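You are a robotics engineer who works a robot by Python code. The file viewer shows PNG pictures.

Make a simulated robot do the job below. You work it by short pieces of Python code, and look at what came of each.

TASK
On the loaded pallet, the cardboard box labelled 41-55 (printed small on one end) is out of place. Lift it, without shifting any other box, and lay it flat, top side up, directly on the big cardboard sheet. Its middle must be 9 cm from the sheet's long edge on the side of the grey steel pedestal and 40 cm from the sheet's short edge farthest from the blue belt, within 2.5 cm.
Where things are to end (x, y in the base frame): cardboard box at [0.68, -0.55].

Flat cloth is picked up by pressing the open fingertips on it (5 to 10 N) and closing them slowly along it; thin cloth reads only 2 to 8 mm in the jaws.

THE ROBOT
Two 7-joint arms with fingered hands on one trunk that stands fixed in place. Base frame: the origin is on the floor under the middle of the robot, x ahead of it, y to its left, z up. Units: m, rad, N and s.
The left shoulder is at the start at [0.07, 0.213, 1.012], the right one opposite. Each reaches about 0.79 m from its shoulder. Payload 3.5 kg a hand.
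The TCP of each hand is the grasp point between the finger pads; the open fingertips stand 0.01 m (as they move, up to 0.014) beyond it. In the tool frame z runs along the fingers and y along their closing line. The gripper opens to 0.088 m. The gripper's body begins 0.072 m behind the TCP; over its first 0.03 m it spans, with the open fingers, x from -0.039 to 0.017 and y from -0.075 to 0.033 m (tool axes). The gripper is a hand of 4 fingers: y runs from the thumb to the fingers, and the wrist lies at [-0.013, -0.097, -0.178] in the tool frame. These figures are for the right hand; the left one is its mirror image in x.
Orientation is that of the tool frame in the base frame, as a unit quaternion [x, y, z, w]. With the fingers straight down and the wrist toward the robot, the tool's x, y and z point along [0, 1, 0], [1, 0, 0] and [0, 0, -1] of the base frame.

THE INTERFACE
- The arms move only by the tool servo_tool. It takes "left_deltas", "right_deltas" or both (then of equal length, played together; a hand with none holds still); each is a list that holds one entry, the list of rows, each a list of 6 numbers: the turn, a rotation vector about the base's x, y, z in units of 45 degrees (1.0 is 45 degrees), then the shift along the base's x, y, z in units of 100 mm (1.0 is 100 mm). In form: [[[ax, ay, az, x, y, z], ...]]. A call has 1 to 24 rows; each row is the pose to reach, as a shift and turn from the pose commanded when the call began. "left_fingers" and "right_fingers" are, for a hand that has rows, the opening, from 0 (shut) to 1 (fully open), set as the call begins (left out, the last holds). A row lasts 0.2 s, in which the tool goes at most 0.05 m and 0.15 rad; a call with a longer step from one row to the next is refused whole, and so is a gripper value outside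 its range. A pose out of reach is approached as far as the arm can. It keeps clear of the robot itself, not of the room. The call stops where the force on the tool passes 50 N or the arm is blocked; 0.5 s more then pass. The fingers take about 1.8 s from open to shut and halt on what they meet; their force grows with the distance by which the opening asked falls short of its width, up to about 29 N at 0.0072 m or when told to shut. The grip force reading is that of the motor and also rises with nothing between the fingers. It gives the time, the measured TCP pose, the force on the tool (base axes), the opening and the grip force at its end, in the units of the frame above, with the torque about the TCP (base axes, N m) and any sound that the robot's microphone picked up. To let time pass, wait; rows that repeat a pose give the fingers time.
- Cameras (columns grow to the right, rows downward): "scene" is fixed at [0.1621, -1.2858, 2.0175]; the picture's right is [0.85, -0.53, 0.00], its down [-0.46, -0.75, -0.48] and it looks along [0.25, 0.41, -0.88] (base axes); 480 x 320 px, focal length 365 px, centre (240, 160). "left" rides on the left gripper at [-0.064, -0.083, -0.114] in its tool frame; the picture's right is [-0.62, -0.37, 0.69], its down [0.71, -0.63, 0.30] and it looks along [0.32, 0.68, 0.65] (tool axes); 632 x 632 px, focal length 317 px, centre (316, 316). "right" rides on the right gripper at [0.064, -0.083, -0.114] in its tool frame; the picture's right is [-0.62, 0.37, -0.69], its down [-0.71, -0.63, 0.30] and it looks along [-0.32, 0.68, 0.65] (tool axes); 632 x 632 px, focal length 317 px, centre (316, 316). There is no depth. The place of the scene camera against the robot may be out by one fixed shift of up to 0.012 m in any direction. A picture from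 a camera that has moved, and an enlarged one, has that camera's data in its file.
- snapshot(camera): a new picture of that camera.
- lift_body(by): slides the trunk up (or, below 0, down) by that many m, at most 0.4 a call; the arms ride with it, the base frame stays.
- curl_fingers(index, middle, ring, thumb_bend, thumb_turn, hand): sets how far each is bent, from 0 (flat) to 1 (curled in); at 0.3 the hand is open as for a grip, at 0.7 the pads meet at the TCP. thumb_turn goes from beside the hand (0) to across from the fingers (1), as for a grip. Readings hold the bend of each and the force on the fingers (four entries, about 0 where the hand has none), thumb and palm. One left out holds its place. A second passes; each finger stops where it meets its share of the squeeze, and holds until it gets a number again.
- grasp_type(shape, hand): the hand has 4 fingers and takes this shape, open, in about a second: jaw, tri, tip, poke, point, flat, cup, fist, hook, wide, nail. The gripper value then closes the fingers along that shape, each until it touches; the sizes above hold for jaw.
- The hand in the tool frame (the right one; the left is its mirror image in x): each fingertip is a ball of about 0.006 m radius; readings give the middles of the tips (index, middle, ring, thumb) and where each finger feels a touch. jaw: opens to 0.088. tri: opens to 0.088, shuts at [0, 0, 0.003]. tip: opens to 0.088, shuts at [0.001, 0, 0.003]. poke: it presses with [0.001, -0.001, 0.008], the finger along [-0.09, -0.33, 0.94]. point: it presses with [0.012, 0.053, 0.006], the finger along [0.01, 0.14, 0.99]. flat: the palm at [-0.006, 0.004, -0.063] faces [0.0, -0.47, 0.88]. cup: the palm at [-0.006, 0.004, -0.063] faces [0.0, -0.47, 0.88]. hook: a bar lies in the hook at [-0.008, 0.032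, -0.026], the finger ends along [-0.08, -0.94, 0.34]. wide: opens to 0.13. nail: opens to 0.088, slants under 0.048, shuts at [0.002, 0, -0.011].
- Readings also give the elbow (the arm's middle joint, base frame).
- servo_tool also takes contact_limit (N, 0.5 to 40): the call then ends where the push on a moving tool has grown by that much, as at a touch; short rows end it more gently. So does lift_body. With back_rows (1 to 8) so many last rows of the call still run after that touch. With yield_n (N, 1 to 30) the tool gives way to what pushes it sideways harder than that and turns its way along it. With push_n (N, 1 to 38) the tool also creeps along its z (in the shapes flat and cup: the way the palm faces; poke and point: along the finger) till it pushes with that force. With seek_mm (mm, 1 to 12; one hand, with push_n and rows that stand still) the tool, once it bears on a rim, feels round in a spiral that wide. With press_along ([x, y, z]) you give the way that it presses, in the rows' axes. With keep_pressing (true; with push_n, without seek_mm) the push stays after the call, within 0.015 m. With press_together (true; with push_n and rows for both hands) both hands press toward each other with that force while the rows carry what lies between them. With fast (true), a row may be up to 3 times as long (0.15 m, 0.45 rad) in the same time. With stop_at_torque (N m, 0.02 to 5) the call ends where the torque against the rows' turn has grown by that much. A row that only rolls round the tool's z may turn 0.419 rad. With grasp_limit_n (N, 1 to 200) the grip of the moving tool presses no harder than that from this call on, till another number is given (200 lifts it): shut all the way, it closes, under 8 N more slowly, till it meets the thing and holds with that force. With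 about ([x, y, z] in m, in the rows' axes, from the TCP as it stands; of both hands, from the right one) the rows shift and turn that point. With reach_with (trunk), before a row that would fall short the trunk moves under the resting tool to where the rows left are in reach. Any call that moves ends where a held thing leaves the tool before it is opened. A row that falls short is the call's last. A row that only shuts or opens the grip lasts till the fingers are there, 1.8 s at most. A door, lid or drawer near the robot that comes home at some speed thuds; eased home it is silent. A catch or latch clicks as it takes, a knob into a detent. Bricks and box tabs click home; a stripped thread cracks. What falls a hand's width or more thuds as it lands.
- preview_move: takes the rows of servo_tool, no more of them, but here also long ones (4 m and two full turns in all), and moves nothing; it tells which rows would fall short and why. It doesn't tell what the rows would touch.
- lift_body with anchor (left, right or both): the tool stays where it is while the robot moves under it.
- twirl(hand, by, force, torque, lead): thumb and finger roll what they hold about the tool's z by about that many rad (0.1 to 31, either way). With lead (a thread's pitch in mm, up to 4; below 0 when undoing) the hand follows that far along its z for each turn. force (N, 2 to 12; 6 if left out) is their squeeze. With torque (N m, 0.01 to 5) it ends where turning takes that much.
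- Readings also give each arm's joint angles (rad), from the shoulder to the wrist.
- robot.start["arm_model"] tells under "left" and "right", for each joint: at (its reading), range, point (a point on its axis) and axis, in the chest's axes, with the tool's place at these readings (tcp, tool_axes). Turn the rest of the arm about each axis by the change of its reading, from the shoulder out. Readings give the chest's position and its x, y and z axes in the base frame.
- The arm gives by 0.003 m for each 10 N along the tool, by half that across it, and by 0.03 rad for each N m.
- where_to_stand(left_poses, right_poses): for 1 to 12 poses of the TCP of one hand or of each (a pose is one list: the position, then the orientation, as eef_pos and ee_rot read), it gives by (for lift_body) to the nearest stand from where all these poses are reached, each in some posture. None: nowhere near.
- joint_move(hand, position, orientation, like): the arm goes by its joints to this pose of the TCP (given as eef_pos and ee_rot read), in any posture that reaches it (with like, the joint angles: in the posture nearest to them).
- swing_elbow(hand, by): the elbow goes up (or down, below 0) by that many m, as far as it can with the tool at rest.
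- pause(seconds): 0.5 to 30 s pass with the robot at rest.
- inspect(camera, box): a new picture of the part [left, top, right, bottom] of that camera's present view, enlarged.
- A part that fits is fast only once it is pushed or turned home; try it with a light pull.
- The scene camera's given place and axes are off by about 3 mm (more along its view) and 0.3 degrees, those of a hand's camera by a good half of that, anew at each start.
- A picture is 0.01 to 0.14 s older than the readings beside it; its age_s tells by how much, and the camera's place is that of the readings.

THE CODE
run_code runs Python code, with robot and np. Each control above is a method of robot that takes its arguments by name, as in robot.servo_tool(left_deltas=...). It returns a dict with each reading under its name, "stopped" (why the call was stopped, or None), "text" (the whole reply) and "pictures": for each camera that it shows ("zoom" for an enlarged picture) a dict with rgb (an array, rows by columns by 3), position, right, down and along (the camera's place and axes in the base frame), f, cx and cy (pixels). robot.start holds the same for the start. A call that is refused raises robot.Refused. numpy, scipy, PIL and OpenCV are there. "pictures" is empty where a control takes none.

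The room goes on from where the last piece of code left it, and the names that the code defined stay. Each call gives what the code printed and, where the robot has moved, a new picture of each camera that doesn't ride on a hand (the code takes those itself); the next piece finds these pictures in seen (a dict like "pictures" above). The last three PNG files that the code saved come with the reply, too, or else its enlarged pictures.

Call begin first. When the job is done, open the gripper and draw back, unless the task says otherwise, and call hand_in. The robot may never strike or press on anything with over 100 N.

Request:
begin()

```text
The code runs in /workdir/runs/start0.
time: 0.0
left_eef_pos: [0.4348, -0.0239, 0.8643]
left_ee_rot: [0.708, 0.706, 0.0, 0.001]
left_wrist_force: [0.1, -0.1, -0.9]
left_ft_torque: [-0.02, 0.0, 0.02]
left_opening: 0.0874
left_grip_force: 0.0
left_shape: jaw
left_bend: [0.3, 0.3, 0.3, 0.3, 0.97]
left_finger forces: [0.1, 0.0, 0.0, 0.0, 0.1, 0.1]
left_fingertips: [[-0.0047, 0.0491, 0.0019], [0.009, 0.0504, 0.0029], [0.0223, 0.0499, -0.0001], [-0.0001, -0.0503, 0.0012]]
left_joint angles: [2.449, -0.056, 1.079, 2.033, 1.019, 0.007, 0.459]
left_elbow: [0.2687, 0.1715, 1.2283]
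right_eef_pos: [0.3527, -0.3773, 0.8868]
right_ee_rot: [0.708, 0.707, -0.001, -0.001]
right_wrist_force: [-0.5, 0.2, 0.4]
right_ft_torque: [0.02, 0.0, -0.01]
right_opening: 0.0875
right_grip_force: 0.1
right_shape: jaw
right_bend: [0.3, 0.3, 0.3, 0.3, 0.97]
right_finger forces: [0.0, 0.0, 0.1, 0.1, 0.0, 0.0]
right_fingertips: [[0.0048, 0.0485, 0.0022], [-0.0086, 0.0504, 0.003], [-0.0229, 0.0495, -0.0001], [0.0006, -0.0493, 0.0014]]
right_joint angles: [2.964, 0.094, -0.941, 2.428, -0.59, -0.077, -0.737]
right_elbow: [0.14, -0.2646, 1.296]
trunk travel left (down, up): [-0.575, 0.265]
chest position: [0.0021, -0.0017, 1.0109]
chest axes: [[1.0, 0.0, -0.0022], [0.0, 1.0, 0.0012], [0.0022, -0.0012, 1.0]]
at 0 s; pictures: scene
```

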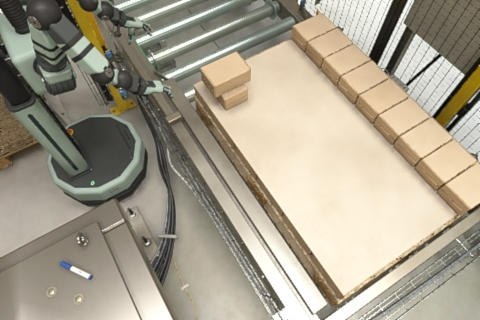

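```python
from PIL import Image
import json
def save(p,n,scale=1):
    im=Image.fromarray(np.asarray(p['rgb']).astype(np.uint8))
    if scale!=1: im=im.resize((int(im.width*scale),int(im.height*scale)),Image.LANCZOS)
    im.save(n)
print(robot.start.keys())
print(robot.start['arm_model'])
r=robot.inspect(camera='scene',box=[180,30,300,130]); print(r['text']); save(r['pictures']['zoom'],'a.png')
print({k:(v if k!='rgb' else v.shape) for k,v in r['pictures']['zoom'].items()})
r=robot.snapshot(camera='left'); save(r['pictures']['left'],'b.png');print({k:(v if k!='rgb' else v.shape) for k,v in r['pictures']['left'].items()})
r=robot.snapshot(camera='right'); save(r['pictures']['right'],'c.png');print({k:(v if k!='rgb' else v.shape) for k,v in r['pictures']['right'].items()})
```

```text
dict_keys(['stopped', 'text', 'time', 'left_eef_pos', 'left_ee_rot', 'left_wrist_force', 'left_ft_torque', 'left_opening', 'left_grip_force', 'left_shape', 'left_bend', 'left_finger forces', 'left_fingertips', 'left_joint angles', 'left_elbow', 'right_eef_pos', 'right_ee_rot', 'right_wrist_force', 'right_ft_torque', 'right_opening', 'right_grip_force', 'right_shape', 'right_bend', 'right_finger forces', 'right_fingertips', 'right_joint angles', 'right_elbow', 'trunk travel left (down, up)', 'chest position', 'chest axes', 'pictures', 'arm_model'])
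{'left': {'at': [2.44905, -0.0555, 1.07861, 2.03366, 1.0198, 0.00768, 0.45867], 'range': [[-1.15192, 2.96706], [-0.40143, 2.56563], [-2.56563, 2.56563], [0.03491, 2.51327], [-1.46608, 1.46608], [-2.00713, 2.00713], [-3.00197, 3.00197]], 'point': [[0.0678, 0.1467, 0.0001], [0.0678, 0.2142, 0.0], [0.124, 0.2093, 0.0682], [0.265, 0.1726, 0.2175], [0.2889, -0.0093, 0.0899], [0.3323, -0.0092, 0.0321], [0.3657, -0.0093, -0.0116]], 'axis': [[0.0, -1.0, 0.0012], [-0.7711, 0.0008, 0.6368], [-0.6358, 0.0546, -0.7699], [0.6963, 0.4711, -0.5415], [0.7176, -0.442, 0.5382], [-0.3524, -0.897, -0.2668], [-0.6061, 0.0016, 0.7954]], 'slides': [False, False, False, False, False, False, False], 'tcp': [0.4302, -0.0222, -0.1452], 'tool_axes': [[0.0003, 1.0, -0.0017], [1.0, -0.0003, 0.0054], [0.0054, -0.0017, -1.0]]}, 'right': {'at': [2.96392, 0.09442, -0.94056, 2.42723, -0.59079, -0.07662, -0.73618], 'range': [[-1.15192, 2.96706], [-0.40143, 2.56563], [-2.56563, 2.56563], [0.03491, 2.51327], [-1.46608, 1.46608], [-2.00713, 2.00713], [-3.00197, 3.00197]], 'point': [[0.0678, -0.1441, 0.0005], [0.0678, -0.2116, 0.0006], [0.0831, -0.2199, 0.0874], [0.1354, -0.2623, 0.2848], [0.2044, -0.3829, 0.1097], [0.2512, -0.3867, 0.0547], [0.2845, -0.3868, 0.0109]], 'axis': [[0.0, -1.0, 0.0012], [0.9846, -0.0002, -0.1746], [0.1738, -0.093, 0.9804], [0.8051, 0.5867, -0.0871], [-0.5423, 0.6687, -0.5087], [-0.5349, -0.7417, -0.4048], [0.6046, -0.0013, -0.7966]], 'slides': [False, False, False, False, False, False, False], 'tcp': [0.3487, -0.3744, -0.1228], 'tool_axes': [[0.0001, 1.0, -0.0016], [1.0, -0.0001, 0.0035], [0.0035, -0.0016, -1.0]]}}
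3.20 times; it has an f, cx and cy of its own
{'position': array([ 0.1621, -1.2858,  2.0175]), 'right': array([ 0.8502, -0.5264,  0.    ]), 'down': array([-0.4627, -0.7472, -0.4771]), 'along': array([ 0.2512,  0.4056, -0.8788]), 'f': 1168.6, 'cx': 240.0, 'cy': 416.0, 'age_s': 0.102, 'rgb': (320, 480, 3)}
{'position': array([ 0.3506, -0.0886,  0.9784]), 'right': array([-0.3672, -0.6195, -0.6938]), 'down': array([-0.63  ,  0.7144, -0.3046]), 'along': array([ 0.6843,  0.3252, -0.6526]), 'f': 316.7, 'cx': 316.0, 'cy': 316.0, 'age_s': 0.051, 'rgb': (632, 632, 3)}
{'position': array([ 0.2677, -0.3137,  1.0016]), 'right': array([ 0.3701, -0.6198,  0.692 ]), 'down': array([-0.63  , -0.7148, -0.3034]), 'along': array([ 0.6828, -0.3237, -0.655 ]), 'f': 316.7, 'cx': 316.0, 'cy': 316.0, 'age_s': 0.028, 'rgb': (632, 632, 3)}
at 0 s; pictures: a.png, b.png, c.png
```

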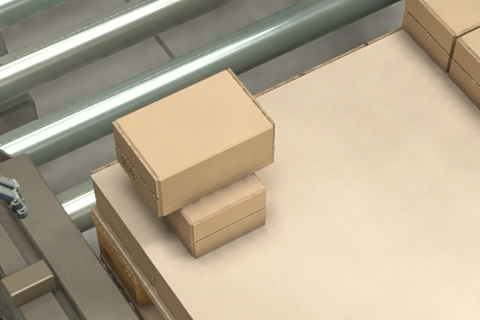

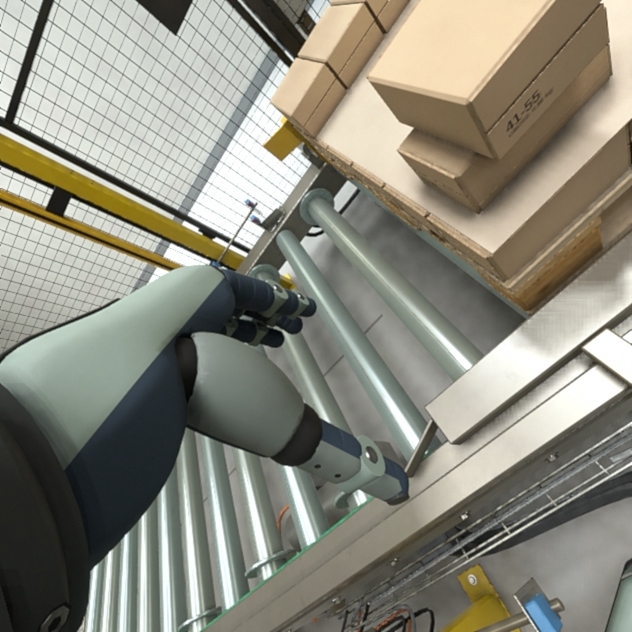

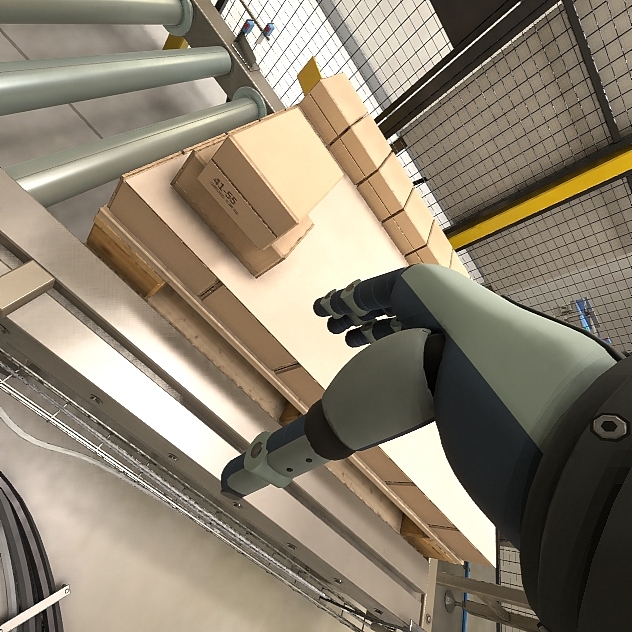

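```python
P={}
def insp(cam,box,name):
    r=robot.inspect(camera=cam,box=box); p=r['pictures']['zoom']; P[name]=p; save(p,name+'.png'); print(name,r['text'],p['rgb'].shape,p['f'],p['cx'],p['cy']); return p
insp('left',[352,0,632,280],'L1')
insp('right',[150,90,360,300],'R1')
insp('scene',[185,45,275,115],'S1')
```

```text
L1 2.26 times; it has an f, cx and cy of its own (632, 632, 3) 714.8 -81.3 713.3
R1 3.01 times; it has an f, cx and cy of its own (632, 632, 3) 953.1 499.6 680.2
S1 4.57 times; it has an f, cx and cy of its own (320, 480, 3) 1669.4 285.7 525.7
at 0 s; pictures: L1.png, R1.png, S1.png
```

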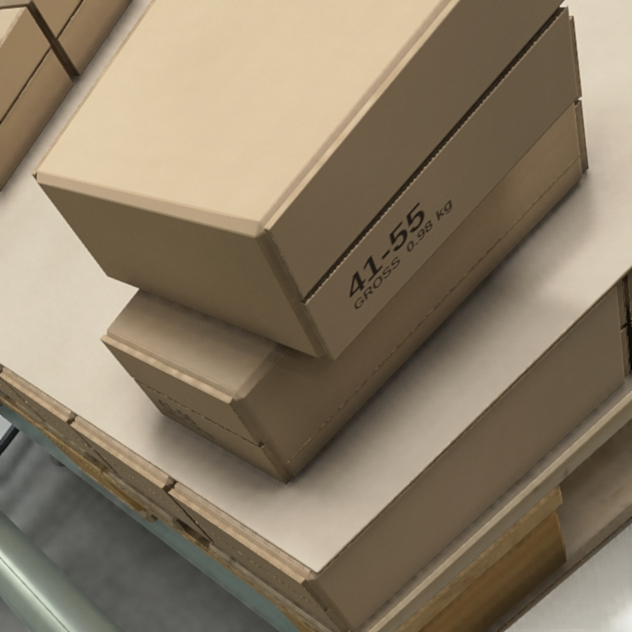

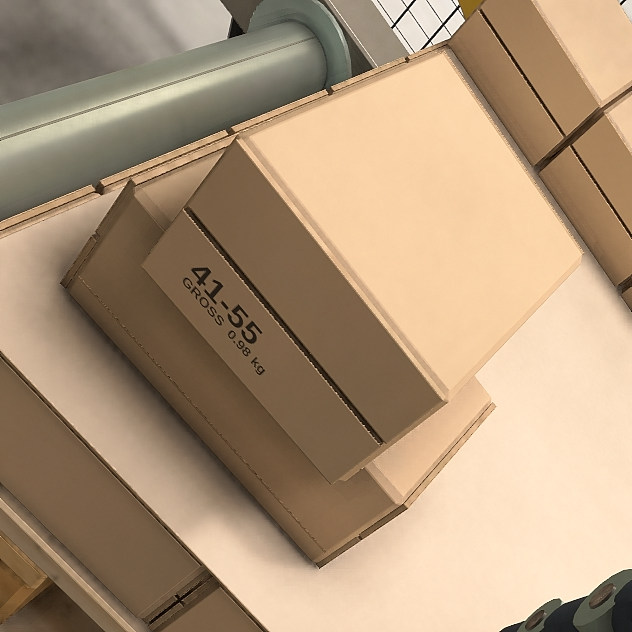

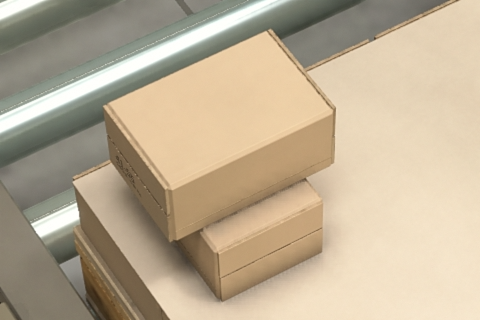

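```python
def ray(p,u,v):
    d=np.array(p['along'])+np.array(p['right'])*(u-p['cx'])/p['f']+np.array(p['down'])*(v-p['cy'])/p['f']
    return np.array(p['position']),d/np.linalg.norm(d)
def tri(obs):
    A=np.zeros((3,3));b=np.zeros(3);rs=[]
    for n,u,v in obs:
        o,d=ray(P[n] if isinstance(n,str) else n,u,v);M=np.eye(3)-np.outer(d,d);A+=M;b+=M@o;rs.append((o,M))
    x=np.linalg.solve(A,b)
    return x.round(4),[round(float(np.linalg.norm(M@(x-o))),4) for o,M in rs]
def onz(p,u,v,z):
    o,d=ray(P[p] if isinstance(p,str) else p,u,v);return (o+d*(z-o[2])/d[2]).round(4)
def proj(p,X):
    p=P[p] if isinstance(p,str) else p
    d=np.array(X)-p['position'];z=d@p['along'];return np.array([p['cx']+p['f']*(d@p['right'])/z,p['cy']+p['f']*(d@p['down'])/z]).round(1)
print('A',tri([('L1',265,230),('R1',240,136),('S1',105,106)]),tri([('L1',265,230),('R1',240,136)]))
print('B',tri([('R1',447,401),('S1',169,189)]))
print('C',tri([('R1',583,254),('S1',335,108)]))
print('D',tri([('L1',35,176),('R1',445,47),('S1',270,30)]),tri([('L1',35,176),('R1',445,47)]))
print("A'",tri([('L1',331,360),('R1',142,265)]))
print("B'",tri([('R1',331,483),('S1',172,240)]))
print('low NL top',tri([('L1',234,402),('R1',132,181)]))
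print('low NL bot',tri([('L1',287,483),('R1',62,285)]))
print('low NR bot',tri([('L1',588,170),('R1',320,567),('S1',221,301)]))
print('low NR top',tri([('R1',405,508),('S1',217,251)]))
print('low FR top',tri([('R1',495,405),('S1',323,201)]))
P['S0']=robot.start['pictures']['scene']
save(P['S0'],'S0.png',3)
```

```text
A (array([ 0.614 , -0.2168,  0.7598]), [0.002, 0.0057, 0.0074]) (array([ 0.6175, -0.2198,  0.7534]), [0.0007, 0.0007])
B (array([ 0.6142, -0.3418,  0.7616]), [0.0073, 0.0073])
C (array([ 0.8056, -0.3399,  0.7606]), [0.0078, 0.0078])
D (array([ 0.8064, -0.2166,  0.7592]), [0.0034, 0.0052, 0.0083]) (array([ 0.8113, -0.2197,  0.7534]), [0.0001, 0.0001])
A' (array([ 0.6176, -0.2201,  0.669 ]), [0.0014, 0.0014])
B' (array([ 0.6122, -0.3395,  0.6818]), [0.008, 0.008])
low NL top (array([ 0.6509, -0.1863,  0.6663]), [0.0006, 0.0006])
low NL bot (array([ 0.6536, -0.1859,  0.5809]), [0.001, 0.001])
low NR bot (array([ 0.6446, -0.3748,  0.5976]), [0.0024, 0.0068, 0.0077])
low NR top (array([ 0.6437, -0.3742,  0.6801]), [0.0084, 0.0084])
low FR top (array([ 0.7698, -0.3749,  0.6773]), [0.0081, 0.0081])
at 0 s; pictures: S0.png
```

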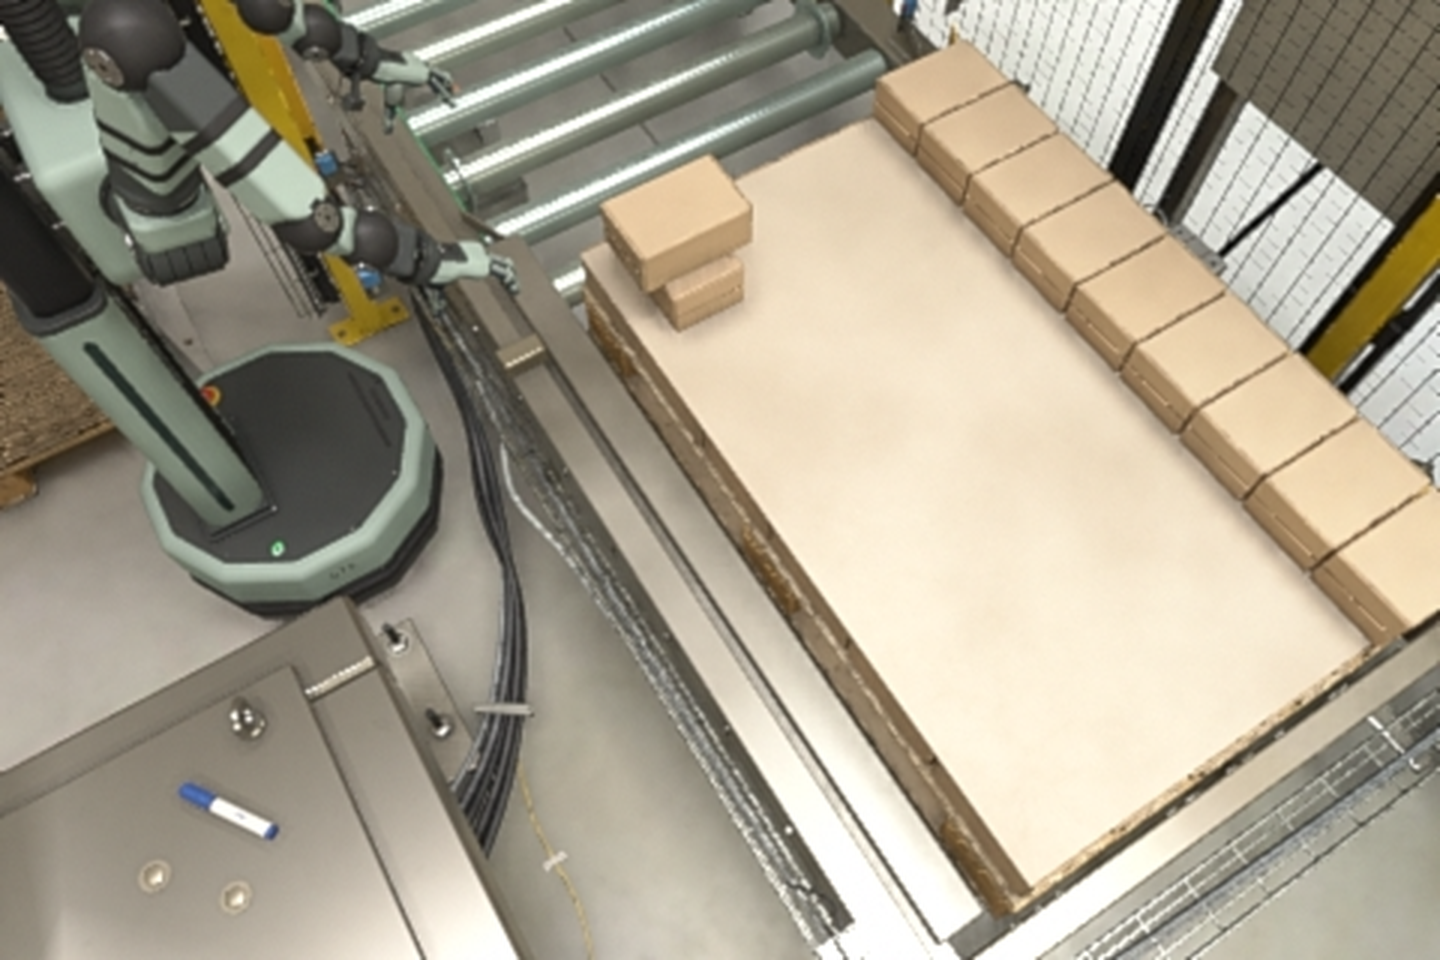

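```python
from scipy.spatial.transform import Rotation as Rot
for n,uv in dict(A=(240,136),B=(447,401),C=(583,254),D=(445,47)).items(): print(n,onz('R1',*uv,0.7534))
print(onz('R1',331,483,0.668),onz('R1',142,265,0.668))
print('low',onz('R1',320,567,0.582),onz('R1',62,285,0.582),onz('R1',405,508,0.667),onz('R1',495,405,0.667))
print('sheet corner',onz('L1',317,573,0.582),onz('L1',632,270,0.582),onz('L1',0,366,0.582))
for uv in [(585,253),(1030,890),(1375,640),(875,120)]: print(onz('S0',uv[0]/3,uv[1]/3,0.582))
def RT(yaw,tilt,pitch=0):
    # standard: x=[0,1,0], y=[1,0,0], z down ; pitch about tool x ; tilt about tool y ; yaw about world z
    R0=np.array([[0,1,0],[1,0,0],[0,0,-1.]]).T
    return Rot.from_euler('z',yaw,degrees=True)*Rot.from_matrix(R0)*Rot.from_euler('y',tilt,degrees=True)*Rot.from_euler('x',pitch,degrees=True)
for yaw,sg in [(90,-1),(-90,1)]:
  for t in [0,10,15,20,25,30,35,40,45]:
    R=RT(yaw,sg*t)
    a=robot.where_to_stand(right_poses=[[0.714,-0.28,0.715]+list(R.as_quat())])
    print(yaw,t,R.as_matrix()[:,2].round(2),a['text'])
```

```text
A [ 0.6164 -0.2199  0.7534]
B [ 0.6155 -0.3466  0.7534]
C [ 0.807  -0.3452  0.7534]
D [ 0.8114 -0.2197  0.7534]
[ 0.6167 -0.3446  0.668 ] [ 0.6166 -0.2198  0.668 ]
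low [ 0.6529 -0.382   0.582 ] [ 0.6512 -0.1862  0.582 ] [ 0.6478 -0.3803  0.667 ] [ 0.7736 -0.3807  0.667 ]
sheet corner [ 0.5948 -0.1534  0.582 ] [ 0.5936 -0.341   0.582 ] [ 0.995  -0.1513  0.582 ]
[ 0.6081 -0.135   0.582 ]
[ 0.5947 -1.317   0.582 ]
[ 1.2093 -1.3134  0.582 ]
[ 1.2029 -0.1393  0.582 ]
90 0 [ 0.  0. -1.] by: None
90 10 [ 0.17 -0.   -0.98] by: None
90 15 [ 0.26 -0.   -0.97] by: None
90 20 [ 0.34 -0.   -0.94] by: None
90 25 [ 0.42 -0.   -0.91] by: None
90 30 [ 0.5  -0.   -0.87] by: None
90 35 [ 0.57 -0.   -0.82] by: None
90 40 [ 0.64 -0.   -0.77] by: None
90 45 [ 0.71 -0.   -0.71] by: -0.1
-90 0 [ 0.  0. -1.] by: None
-90 10 [ 0.17  0.   -0.98] by: None
-90 15 [ 0.26  0.   -0.97] by: None
-90 20 [ 0.34  0.   -0.94] by: None
-90 25 [ 0.42  0.   -0.91] by: -0.1
-90 30 [ 0.5   0.   -0.87] by: -0.1
-90 35 [ 0.57  0.   -0.82] by: -0.1
-90 40 [ 0.64  0.   -0.77] by: -0.1
-90 45 [ 0.71  0.   -0.71] by: -0.2
at 0 s; pictures: scene
```

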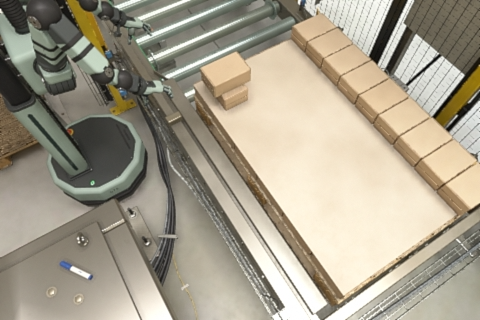

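```python
def show(r,h='right'):
    print('t',r['time'],'stop',r['stopped'],'pos',r[h+'_eef_pos'],'q',r[h+'_ee_rot'],'F',r[h+'_wrist_force'],'T',r[h+'_ft_torque'],'open',r[h+'_opening'],'grip',r[h+'_grip_force'])
    print('   bend',r[h+'_bend'],'ff',r[h+'_finger forces'],'tips',r[h+'_fingertips'],'elbow',r[h+'_elbow'],'q',r[h+'_joint angles'],'chest',r['chest position'])
r=robot.grasp_type(shape='wide',hand='right'); print(r['text'])
save(robot.snapshot(camera='right')['pictures']['right'],'a.png')
for b in [0.15,0.1,0.05,0.0]:
    r=robot.curl_fingers(index=b,middle=b,ring=b,thumb_bend=b,hand='right'); print(b); show(r)
save(robot.snapshot(camera='right')['pictures']['right'],'b.png')
```

```text
time: 0.9
left_eef_pos: [0.4348, -0.0243, 0.8648]
left_ee_rot: [0.708, 0.706, 0.0, 0.0]
left_wrist_force: [0.4, -0.2, 0.2]
left_ft_torque: [0.02, 0.02, -0.02]
left_opening: 0.0874
left_grip_force: 0.0
left_shape: jaw
left_bend: [0.3, 0.3, 0.3, 0.3, 0.97]
left_finger forces: [0.0, 0.0, 0.1, 0.0, 0.1, 0.0]
left_fingertips: [[-0.0047, 0.0491, 0.0019], [0.009, 0.0504, 0.0029], [0.0223, 0.0499, -0.0001], [-0.0001, -0.0503, 0.0012]]
left_joint angles: [2.45, -0.056, 1.079, 2.032, 1.021, 0.003, 0.457]
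left_elbow: [0.2687, 0.1715, 1.2283]
right_eef_pos: [0.3527, -0.3777, 0.8869]
right_ee_rot: [0.708, 0.707, -0.001, -0.001]
right_wrist_force: [-0.9, 0.3, -0.8]
right_ft_torque: [0.02, 0.03, -0.03]
right_opening: 0.1277
right_grip_force: 0.0
right_shape: wide
right_bend: [0.13, 0.16, 0.14, 0.0, 1.0]
right_finger forces: [0.0, 0.0, 0.1, 0.0, 0.0, 0.0]
right_fingertips: [[0.0054, 0.07, -0.0124], [-0.0086, 0.0701, -0.01], [-0.0236, 0.068, -0.0116], [0.0, -0.0699, -0.0123]]
right_joint angles: [2.964, 0.096, -0.941, 2.424, -0.59, -0.079, -0.735]
right_elbow: [0.14, -0.2646, 1.296]
trunk travel left (down, up): [-0.575, 0.265]
chest position: [0.002, -0.0017, 1.0109]
chest axes: [[1.0, 0.0, -0.0022], [0.0, 1.0, 0.0013], [0.0022, -0.0013, 1.0]]
0.15
t 2.6 stop None pos [0.3526, -0.3747, 0.8874] q [0.708, 0.707, -0.001, -0.001] F [0.2, -0.4, 0.3] T [-0.01, 0.02, 0.0] open 0.112 grip 0.0
   bend [0.16, 0.15, 0.15, 0.12, 1.0] ff [0.0, 0.1, 0.1, 0.1, 0.0, 0.0] tips [[0.0068, 0.0666, -0.0072], [-0.0086, 0.0697, -0.0017], [-0.0254, 0.0674, -0.0084], [-0.012, -0.0583, -0.0037]] elbow [0.1385, -0.2585, 1.2978] q [2.969, 0.089, -0.941, 2.431, -0.59, -0.08, -0.733] chest [0.002, -0.0015, 1.0109]
0.1
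t 3.5 stop None pos [0.3527, -0.375, 0.8874] q [0.708, 0.707, -0.001, -0.001] F [0.1, 0.3, -0.3] T [0.0, 0.02, 0.0] open 0.1178 grip 0.1
   bend [0.11, 0.1, 0.1, 0.14, 1.0] ff [0.1, 0.1, 0.0, 0.0, 0.0, 0.1] tips [[0.0087, 0.0723, -0.0109], [-0.0104, 0.0771, -0.0064], [-0.0262, 0.0729, -0.0105], [-0.0136, -0.0601, -0.0046]] elbow [0.1385, -0.2585, 1.2978] q [2.969, 0.089, -0.941, 2.431, -0.59, -0.082, -0.733] chest [0.002, -0.0017, 1.0109]
0.05
t 4.4 stop None pos [0.3527, -0.3749, 0.8874] q [0.708, 0.707, -0.001, -0.001] F [-0.1, 0.4, 0.2] T [0.01, 0.02, 0.05] open 0.1262 grip 0.1
   bend [0.05, 0.05, 0.05, 0.11, 1.0] ff [0.0, 0.0, 0.1, 0.0, 0.0, 0.1] tips [[0.009, 0.0768, -0.0161], [-0.01, 0.0834, -0.0112], [-0.027, 0.0768, -0.0149], [-0.0126, -0.0635, -0.0061]] elbow [0.1385, -0.2585, 1.2978] q [2.969, 0.089, -0.941, 2.431, -0.59, -0.082, -0.733] chest [0.002, -0.0017, 1.0109]
0.0
t 5.3 stop None pos [0.3527, -0.3749, 0.8874] q [0.708, 0.707, -0.001, -0.001] F [0.3, 1.0, 0.0] T [0.0, -0.03, 0.01] open 0.1317 grip 0.2
   bend [0.01, 0.0, 0.01, 0.12, 1.0] ff [0.1, 0.0, 0.1, 0.0, 0.0, 0.1] tips [[0.0099, 0.0801, -0.0209], [-0.0084, 0.0892, -0.0165], [-0.0285, 0.0809, -0.0196], [-0.0123, -0.0638, -0.008]] elbow [0.1385, -0.2585, 1.2978] q [2.969, 0.089, -0.941, 2.431, -0.59, -0.082, -0.733] chest [0.002, -0.0017, 1.0109]
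at 5 s; pictures: scene, a.png, b.png
```

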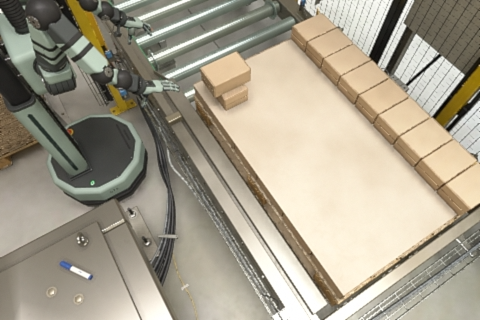

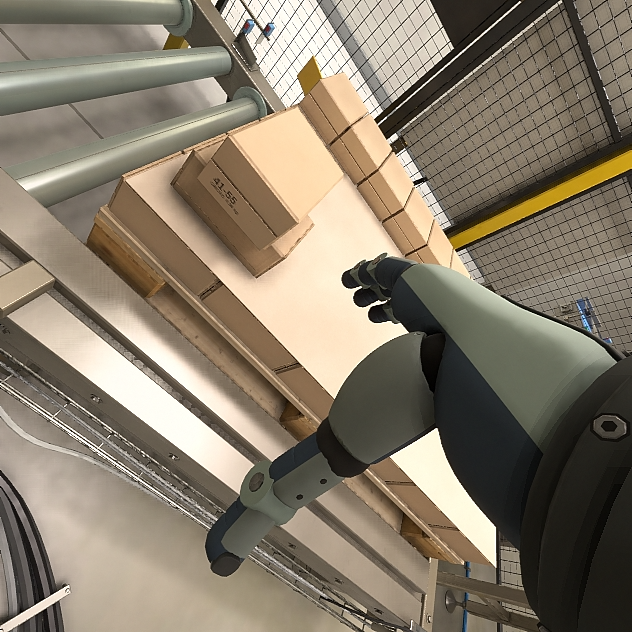

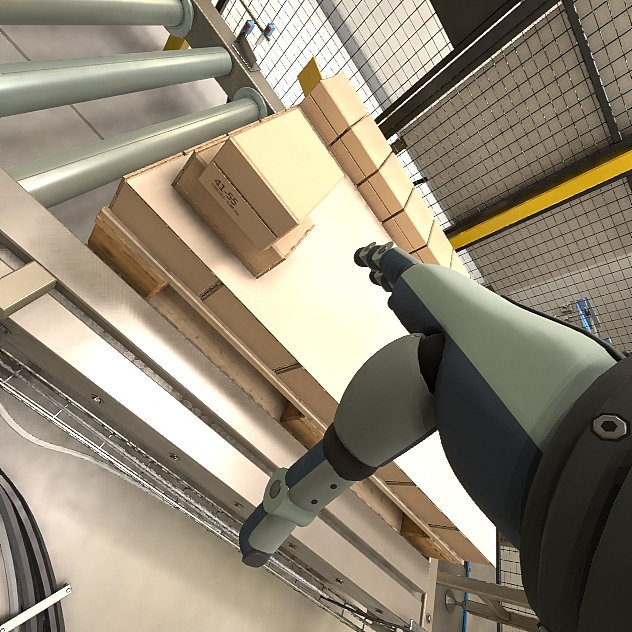

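```python
r=robot.grasp_type(shape='wide',hand='right'); show(r)
Z=[[0]*6]
for g in [1.0,0.95,0.9,0.85,0.8,0.7,1.0]:
    r=robot.servo_tool(right_deltas=[Z*3],right_fingers=g); print(g,r['right_opening'],r['right_bend'],r['right_fingertips'])
for b in [0.1,0.05,0.0]:
    r=robot.curl_fingers(index=b,middle=b+0.02,ring=b,hand='right'); print(b,r['right_opening'],r['right_bend'],r['right_fingertips'])
r=robot.servo_tool(right_deltas=[Z*3],right_fingers=1.0); print(r['right_shape'],r['right_opening'],r['right_bend'],r['right_fingertips'])
print(r['pictures'].keys())
```

```text
t 6.2 stop None pos [0.3527, -0.375, 0.8874] q [0.708, 0.707, -0.001, -0.001] F [0.2, -0.2, 0.3] T [-0.01, 0.01, -0.01] open 0.1297 grip 0.0
   bend [0.13, 0.15, 0.12, 0.0, 1.0] ff [0.0, 0.1, 0.1, 0.1, 0.0, 0.0] tips [[0.0046, 0.0702, -0.0117], [-0.0095, 0.0715, -0.0107], [-0.0229, 0.0716, -0.0149], [-0.0002, -0.0704, -0.0136]] elbow [0.1385, -0.2585, 1.2978] q [2.969, 0.089, -0.941, 2.431, -0.59, -0.082, -0.733] chest [0.002, -0.0017, 1.0109]
1.0 0.1297 [0.13, 0.15, 0.11, 0.0, 1.0] [[0.0046, 0.0702, -0.0117], [-0.0095, 0.0715, -0.0107], [-0.0229, 0.0716, -0.0149], [-0.0002, -0.0704, -0.0136]]
0.95 0.1244 [0.16, 0.18, 0.14, 0.0, 1.0] [[0.0056, 0.0671, -0.0105], [-0.0082, 0.0684, -0.0084], [-0.0228, 0.0691, -0.0117], [-0.0008, -0.0668, -0.0096]]
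0.9 0.1171 [0.2, 0.21, 0.18, 0.0, 1.0] [[0.0057, 0.064, -0.0064], [-0.0088, 0.0636, -0.0069], [-0.0235, 0.0649, -0.0092], [0.0003, -0.0636, -0.007]]
0.85 0.1102 [0.23, 0.23, 0.21, 0.0, 1.0] [[0.0054, 0.0599, -0.0042], [-0.0091, 0.061, -0.0031], [-0.0232, 0.0614, -0.0073], [-0.0002, -0.0606, -0.0052]]
0.8 0.1019 [0.26, 0.25, 0.24, 0.05, 0.98] [[0.0056, 0.0574, -0.0031], [-0.0084, 0.058, -0.0008], [-0.0228, 0.0581, -0.0034], [0.0, -0.0578, -0.0033]]
0.7 0.0918 [0.3, 0.29, 0.29, 0.37, 0.97] [[0.0052, 0.0507, 0.0006], [-0.0096, 0.0516, 0.0027], [-0.0237, 0.0518, -0.0011], [-0.0002, -0.0509, 0.0008]]
1.0 0.129 [0.13, 0.15, 0.12, 0.0, 1.0] [[0.0048, 0.0707, -0.0119], [-0.0088, 0.0707, -0.0109], [-0.0233, 0.0714, -0.0138], [-0.0004, -0.0703, -0.013]]
0.1 0.1275 [0.09, 0.12, 0.1, 0.0, 1.0] [[0.0082, 0.0719, -0.0115], [-0.0092, 0.0747, -0.0043], [-0.0264, 0.0731, -0.011], [-0.0004, -0.0703, -0.013]]
0.05 0.1321 [0.05, 0.07, 0.04, 0.0, 1.0] [[0.0088, 0.0771, -0.0162], [-0.0094, 0.081, -0.009], [-0.0268, 0.078, -0.0147], [-0.0002, -0.071, -0.0128]]
0.0 0.1365 [0.0, 0.0, 0.0, 0.0, 1.0] [[0.0101, 0.0816, -0.0213], [-0.0093, 0.0886, -0.0153], [-0.0273, 0.082, -0.0195], [-0.0002, -0.071, -0.0128]]
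wide 0.1298 [0.13, 0.15, 0.12, 0.0, 1.0] [[0.0047, 0.0711, -0.0137], [-0.0087, 0.0712, -0.0111], [-0.0249, 0.0711, -0.0153], [-0.0002, -0.071, -0.0128]]
dict_keys([])
at 19 s; pictures: scene
```

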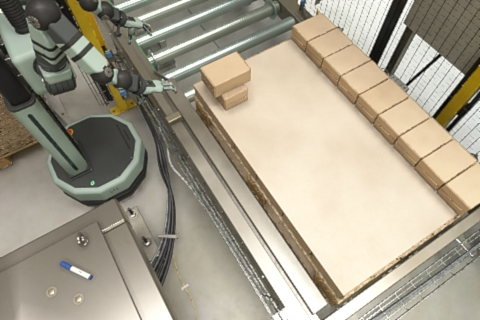

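```python
S={'last':r}
CMD={}
def upd(r):
    S['last']=r; return r
def cur(h):
    r=S['last']; return np.array(r[h+'_eef_pos']),Rot.from_quat(r[h+'_ee_rot'])
def rows_to(h,pos,R=None,step=0.03,astep=0.1,nmin=1,hold=0,start=None):
    p0,R0=start if start is not None else cur(h)
    dp=np.array(pos)-p0; rv=(R*R0.inv()).as_rotvec() if R is not None else np.zeros(3)
    n=max(nmin,int(np.ceil(max(np.linalg.norm(dp)/step,np.linalg.norm(rv)/astep))))
    rows=[list(rv*(i/n)/(np.pi/4))+list(dp*(i/n)*10) for i in range(1,n+1)]
    return [[float(x) for x in w] for w in rows+[rows[-1]]*hold]
def go(h,pos,R=None,step=0.03,astep=0.1,nmin=1,hold=0,**kw):
    rows=rows_to(h,pos,R,step,astep,nmin,hold)
    assert len(rows)<=24,len(rows)
    r=upd(robot.servo_tool(**{h+'_deltas':[rows]},**kw)); show(r,h); return r
def prev(h,pos,R=None,step=0.04,astep=0.12):
    rows=rows_to(h,pos,R,step,astep)
    r=robot.preview_move(**{h+'_deltas':[rows]}); print(r['text']); return r
def snap(cam,name):
    p=robot.snapshot(camera=cam)['pictures'][cam]; P[name]=p; save(p,name+'.png'); return p
prev('left',[0.40,-0.15,0.89],RT(-75,0))
```

```text
every row is in reach
left fingertips at the last pose, as now bent (base frame): [[0.406, -0.198, 0.888], [0.42, -0.195, 0.887], [0.433, -0.191, 0.89], [0.385, -0.101, 0.889]]
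at 19 s; pictures: scene
```

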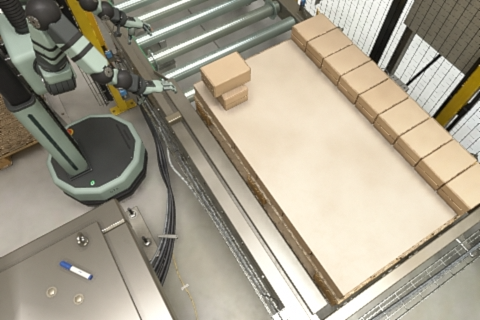

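```python
go('left',[0.40,-0.17,0.85],RT(-75,0),hold=1)
p=snap('left','L2')
print(proj(p,[0.3527,-0.375,0.92]))
```

```text
t 22.8 stop None pos [0.399, -0.1702, 0.8494] q [0.991, 0.131, 0.0, -0.001] F [0.9, 0.2, -0.2] T [-0.02, 0.0, 0.0] open 0.0874 grip 0.0
   bend [0.3, 0.3, 0.3, 0.3, 0.97] ff [0.0, 0.1, 0.1, 0.1, 0.0, 0.0] tips [[-0.0047, 0.0491, 0.0019], [0.009, 0.0504, 0.0029], [0.0223, 0.0499, -0.0001], [-0.0001, -0.0503, 0.0012]] elbow [0.3098, 0.166, 1.1786] q [2.224, -0.066, 1.065, 1.731, 0.361, -0.176, -0.852] chest [0.002, -0.0022, 1.0107]
[244.5  30.4]
at 23 s; pictures: scene, L2.png
```

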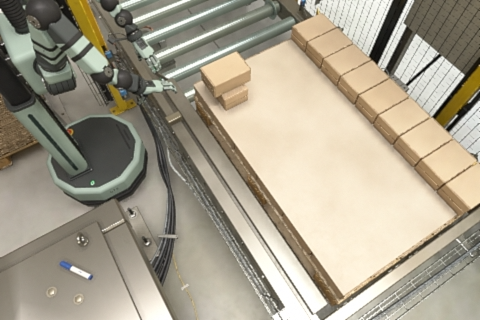

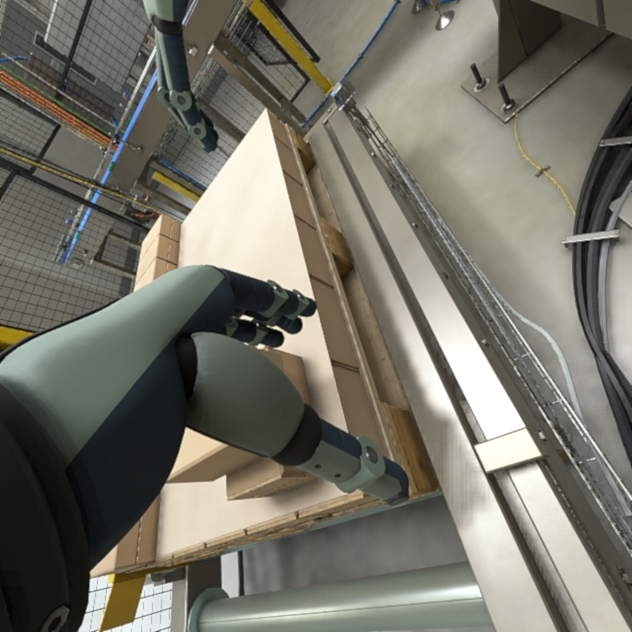

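```python
R=Rot.from_euler('x',-30,degrees=True)*RT(-100,0)
print(R.as_matrix().round(2))
a=prev('left',[0.39,-0.20,0.87],R)
if 'every row' in a['text']:
    go('left',[0.39,-0.20,0.87],R,hold=1)
    p=snap('left','L3')
def rect(p,origin,ex,ey,rng,res=0.0003,grid=0.01):
    import cv2
    u=np.arange(rng[0],rng[1],res);v=np.arange(rng[2],rng[3],res)
    U,V=np.meshgrid(u,v);X=np.array(origin)+U[...,None]*np.array(ex)+V[...,None]*np.array(ey)
    d=X-p['position'];z=d@p['along']
    mx=(p['cx']+p['f']*(d@p['right'])/z-0.5).astype(np.float32);my=(p['cy']+p['f']*(d@p['down'])/z-0.5).astype(np.float32)
    im=cv2.remap(np.asarray(p['rgb']).astype(np.uint8),mx,my,cv2.INTER_CUBIC)
    if grid:
        ov=im.copy()
        for g in np.arange(np.ceil(rng[0]/grid),rng[1]/grid):
            c=int((g*grid-rng[0])/res);cv2.line(ov,(c,0),(c,im.shape[0]),(255,0,0) if g%5==0 else (255,255,0),1);cv2.putText(im,'%g'%round(g*grid*100,1),(c+1,10),0,0.35,(255,0,0))
        for g in np.arange(np.ceil(rng[2]/grid),rng[3]/grid):
            c=int((g*grid-rng[2])/res);cv2.line(ov,(0,c),(im.shape[1],c),(255,0,0) if g%5==0 else (255,255,0),1);cv2.putText(im,'%g'%round(g*grid*100,1),(1,c-1),0,0.35,(255,0,0))
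        im=(0.7*im+0.3*ov).astype(np.uint8)
    return im
pr,Rr=cur('right');M=Rr.as_matrix()
Image.fromarray(rect(p,pr,M[:,1],M[:,2],[-0.13,0.11,-0.16,0.02])).save('a.png')
```

```text
[[ 0.98 -0.17  0.  ]
 [-0.15 -0.85 -0.5 ]
 [ 0.09  0.49 -0.87]]
every row is in reach
left fingertips at the last pose, as now bent (base frame): [[0.376, -0.241, 0.893], [0.389, -0.244, 0.894], [0.403, -0.245, 0.898], [0.398, -0.157, 0.845]]
t 24.7 stop None pos [0.3897, -0.1986, 0.872] q [0.963, -0.084, 0.022, 0.257] F [0.0, -0.8, -0.1] T [-0.03, 0.03, 0.02] open 0.0874 grip 0.1
   bend [0.3, 0.3, 0.3, 0.3, 0.97] ff [0.0, 0.1, 0.0, 0.0, 0.2, 0.0] tips [[-0.0047, 0.0491, 0.0019], [0.009, 0.0504, 0.0029], [0.0223, 0.0499, -0.0001], [-0.0001, -0.0503, 0.0012]] elbow [0.3484, 0.2274, 1.1096] q [1.953, 0.134, 1.014, 1.74, -0.187, -0.206, -1.433] chest [0.0022, -0.002, 1.0107]
at 25 s; pictures: scene, L3.png, a.png
```

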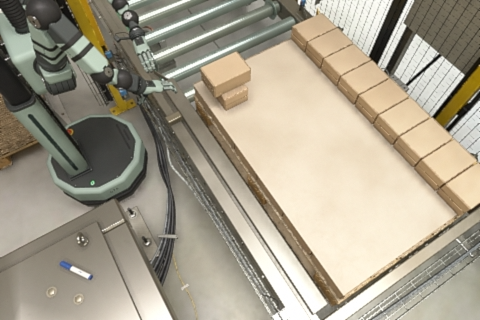

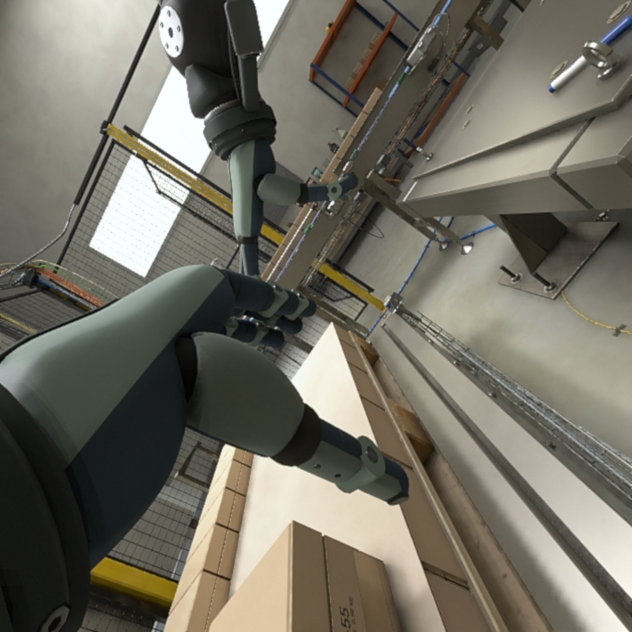

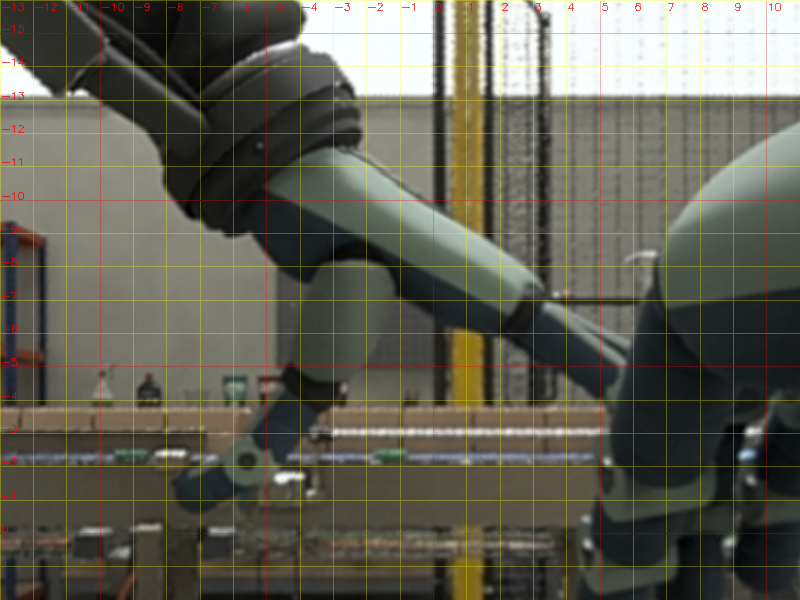

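```python
go('left',[0.34,-0.20,0.84],Rot.from_euler('x',-30,degrees=True)*RT(-100,0),hold=1)
ims=[]
def prof(tag):
    p=robot.snapshot(camera='left')['pictures']['left']
    pr,Rr=cur('right');M=Rr.as_matrix()
    b=proj(p,pr-0.04*M[:,2]); box=[int(b[0]-110),int(b[1]-110),int(b[0]+110),int(b[1]+110)]
    p=robot.inspect(camera='left',box=box)['pictures']['zoom']
    im=rect(p,pr,M[:,1],M[:,2],[-0.1,0.1,-0.1,0.02],res=0.0003); ims.append(im); print(tag,S['last']['right_opening'],S['last']['right_fingertips'])
prof('wide')
upd(robot.servo_tool(right_deltas=[Z*3],right_fingers=0.8)); prof('0.8')
upd(robot.grasp_type(shape='jaw',hand='right')); prof('jaw')
upd(robot.curl_fingers(index=0.15,middle=0.17,ring=0.15,thumb_bend=0.3,hand='right')); prof('curl')
Image.fromarray(np.vstack([np.hstack(ims[:2]),np.hstack(ims[2:])])).save('a.png')
```

```text
t 25.6 stop None pos [0.3397, -0.1991, 0.8389] q [0.961, -0.083, 0.022, 0.261] F [-0.2, 0.0, -0.1] T [0.0, -0.02, -0.01] open 0.0874 grip 0.0
   bend [0.3, 0.3, 0.3, 0.3, 0.97] ff [0.1, 0.0, 0.0, 0.0, 0.0, 0.0] tips [[-0.0047, 0.0491, 0.0019], [0.009, 0.0504, 0.0029], [0.0223, 0.0499, -0.0001], [-0.0001, -0.0503, 0.0012]] elbow [0.3568, 0.227, 1.0901] q [1.894, 0.129, 1.004, 1.904, -0.194, -0.016, -1.52] chest [0.0021, -0.002, 1.0102]
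wide 0.1299 [[0.0047, 0.0711, -0.0137], [-0.0087, 0.0712, -0.0111], [-0.0249, 0.0711, -0.0153], [-0.0002, -0.071, -0.0128]]
0.8 0.103 [[0.0044, 0.0569, -0.0023], [-0.0091, 0.0573, -0.0013], [-0.0233, 0.0577, -0.0054], [0.0013, -0.0582, -0.003]]
jaw 0.0818 [[0.0053, 0.0505, 0.0016], [-0.0086, 0.0505, 0.0028], [-0.0225, 0.0507, -0.0001], [0.0004, -0.0495, 0.0011]]
curl 0.1 [[0.0068, 0.0639, -0.0052], [-0.0091, 0.0693, -0.0008], [-0.0259, 0.0673, -0.0079], [0.0004, -0.0495, 0.0011]]
at 30 s; pictures: scene, a.png
```

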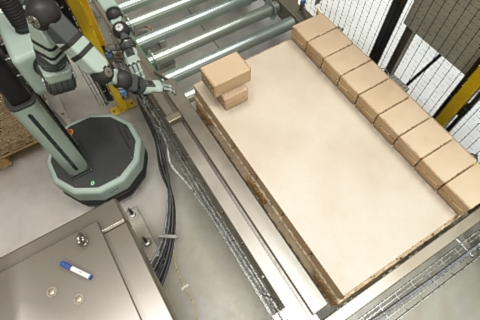

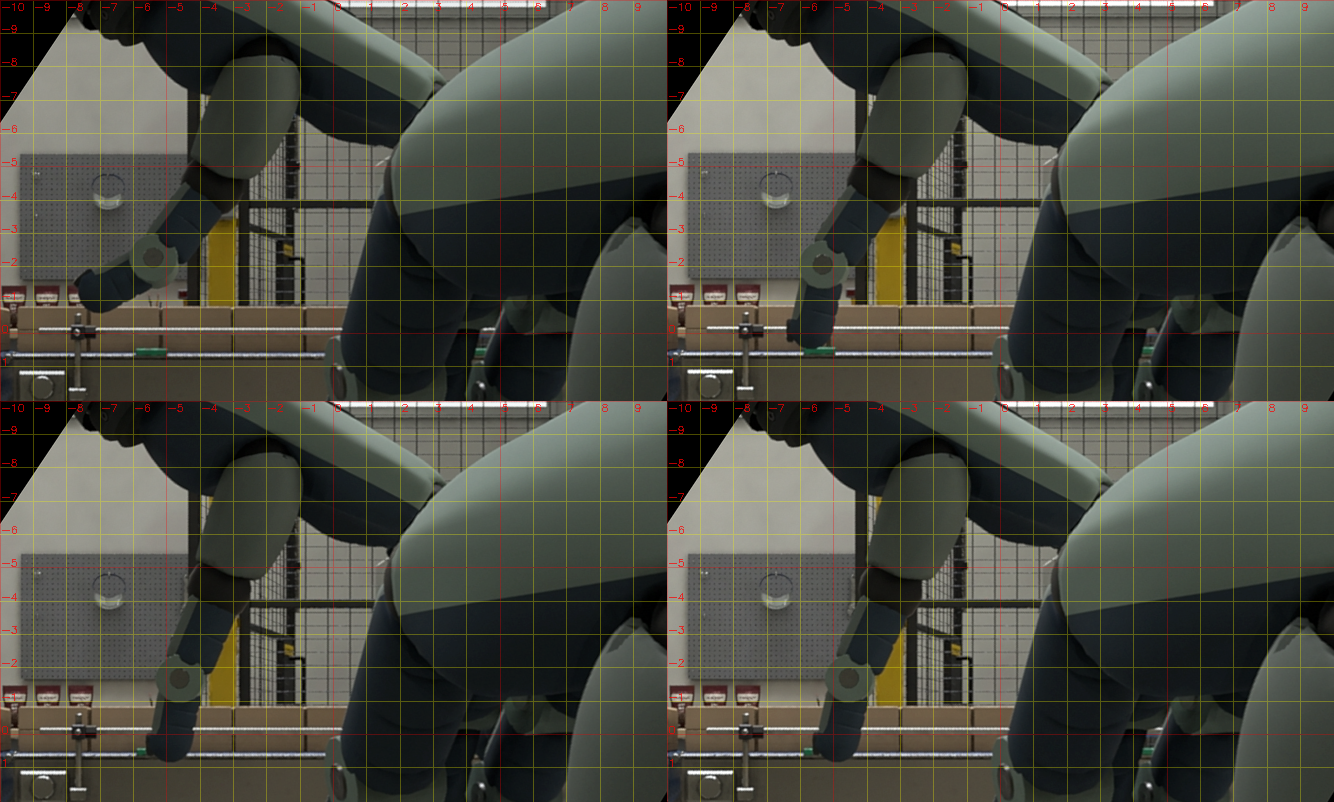

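```python
go('left',[0.40,-0.19,0.83],Rot.from_euler('x',-20,degrees=True)*RT(-85,0),hold=1)
ims=[]
def prof(tag):
    p=robot.snapshot(camera='left')['pictures']['left']
    pr,Rr=cur('right');M=Rr.as_matrix()
    b=proj(p,pr-0.04*M[:,2]); box=[max(0,int(b[0]-120)),max(0,int(b[1]-120)),int(b[0]+120),int(b[1]+120)]
    p=robot.inspect(camera='left',box=box)['pictures']['zoom']
    im=rect(p,pr+0.005*M[:,0],M[:,1],M[:,2],[-0.1,0.1,-0.1,0.02],res=0.0003); ims.append(im); print(tag,S['last']['right_opening'],S['last']['right_fingertips'])
prof('curl')
upd(robot.grasp_type(shape='wide',hand='right'));prof('wide')
upd(robot.servo_tool(right_deltas=[Z*3],right_fingers=0.8)); prof('0.8')
upd(robot.servo_tool(right_deltas=[Z*3],right_fingers=0.66)); prof('0.66')
Image.fromarray(np.vstack([np.hstack(ims[:2]),np.hstack(ims[2:])])).save('a.png')
AM=robot.start['arm_model']
def fk(h,q):
    m=AM[h];R=np.eye(3);t=np.zeros(3);pts=[]
    for i in range(7):
        a=np.array(m['axis'][i]);a=a/np.linalg.norm(a);p=np.array(m['point'][i])
        pts.append(R@p+t)
        Ri=Rot.from_rotvec(a*(q[i]-m['at'][i])).as_matrix()
        t=t+R@(p-Ri@p);R=R@Ri
    return R@np.array(m['tcp'])+t,R@np.array(m['tool_axes']).T,pts
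r=S['last']
for h in ['left','right']:
    p,R,pts=fk(h,r[h+'_joint angles']);print(p+r['chest position'],r[h+'_eef_pos'],Rot.from_matrix(R).as_quat(),r[h+'_ee_rot'])
from scipy.optimize import minimize,least_squares
def maxreach(h,az,tip):
    rg=np.array(AM[h]['range']);best=None
    d=np.array([np.cos(az),np.sin(az)]);n=np.array([-d[1],d[0]]);sh=np.array(AM[h]['point'][1][:2])
    def f(q):
        p,R,_=fk(h,q);x=(p+R@tip)[:2]-sh;return -x@d+30*(x@n)**2
    for k in range(4):
        s=minimize(f,np.random.uniform(rg[:,0],rg[:,1])*0.5+0.25*rg.sum(1),bounds=[(a+0.04,b-0.04) for a,b in rg])
        if best is None or s.fun<best.fun:best=s
    p,R,_=fk(h,best.x);return (p+R@tip).round(3),round(-best.fun,3),best.x.round(2)
for az in [-20,-30,-40,-50]: print(az,maxreach('left',np.radians(az),np.array([0,0.089,-0.016])))
```

```text
t 30.7 stop None pos [0.3989, -0.1911, 0.8293] q [0.984, 0.044, -0.01, 0.171] F [-0.4, 0.0, 0.6] T [-0.02, 0.02, -0.01] open 0.0874 grip 0.1
   bend [0.3, 0.3, 0.3, 0.3, 0.97] ff [0.0, 0.0, 0.0, 0.0, 0.1, 0.0] tips [[-0.0047, 0.0491, 0.0019], [0.009, 0.0504, 0.0029], [0.0223, 0.0499, -0.0001], [-0.0001, -0.0503, 0.0012]] elbow [0.3495, 0.213, 1.1101] q [1.97, 0.077, 1.011, 1.766, 0.009, -0.035, -1.204] chest [0.0023, -0.0022, 1.0102]
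curl 0.1023 [[0.0075, 0.0672, -0.0066], [-0.0091, 0.0693, -0.0008], [-0.0259, 0.0673, -0.0079], [0.0004, -0.0495, 0.0011]]
wide 0.1293 [[0.0049, 0.0699, -0.0121], [-0.0088, 0.0714, -0.011], [-0.0231, 0.0724, -0.0126], [-0.0014, -0.0698, -0.0121]]
0.8 0.1031 [[0.0048, 0.0566, -0.0017], [-0.0092, 0.0578, -0.0015], [-0.024, 0.0584, -0.0055], [-0.0001, -0.0584, -0.0034]]
0.66 0.0811 [[0.0046, 0.048, 0.0029], [-0.0091, 0.0487, 0.0031], [-0.0229, 0.0494, -0.0001], [0.0002, -0.0498, 0.0012]]
[ 0.39739053 -0.19176301  0.83045912] [0.3988, -0.1908, 0.8297] [ 0.98387195  0.04334896 -0.00608162  0.17343548] [0.984, 0.043, -0.008, 0.172]
[ 0.34965079 -0.37545183  0.88845699] [0.3528, -0.3749, 0.8874] [7.07130917e-01 7.07081950e-01 2.59322735e-04 9.57099219e-04] [0.708, 0.707, -0.001, -0.001]
-20 (array([ 0.856, -0.073,  0.   ]), np.float64(0.839), array([ 1.49, -0.29,  2.43,  0.2 ,  0.  , -0.12,  0.24]))
-30 (array([ 0.794, -0.204,  0.   ]), np.float64(0.838), array([ 1.57, -0.36,  1.57,  0.29,  0.  , -0.12,  0.24]))
-40 (array([ 0.702, -0.315, -0.   ]), np.float64(0.826), array([ 1.57, -0.36,  1.57,  0.56,  0.  ,  0.31, -2.9 ]))
-50 (array([ 0.586, -0.397, -0.   ]), np.float64(0.801), array([ 1.57, -0.36,  1.57,  0.82,  0.  , -0.12,  0.24]))
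at 35 s; pictures: scene, a.png
```

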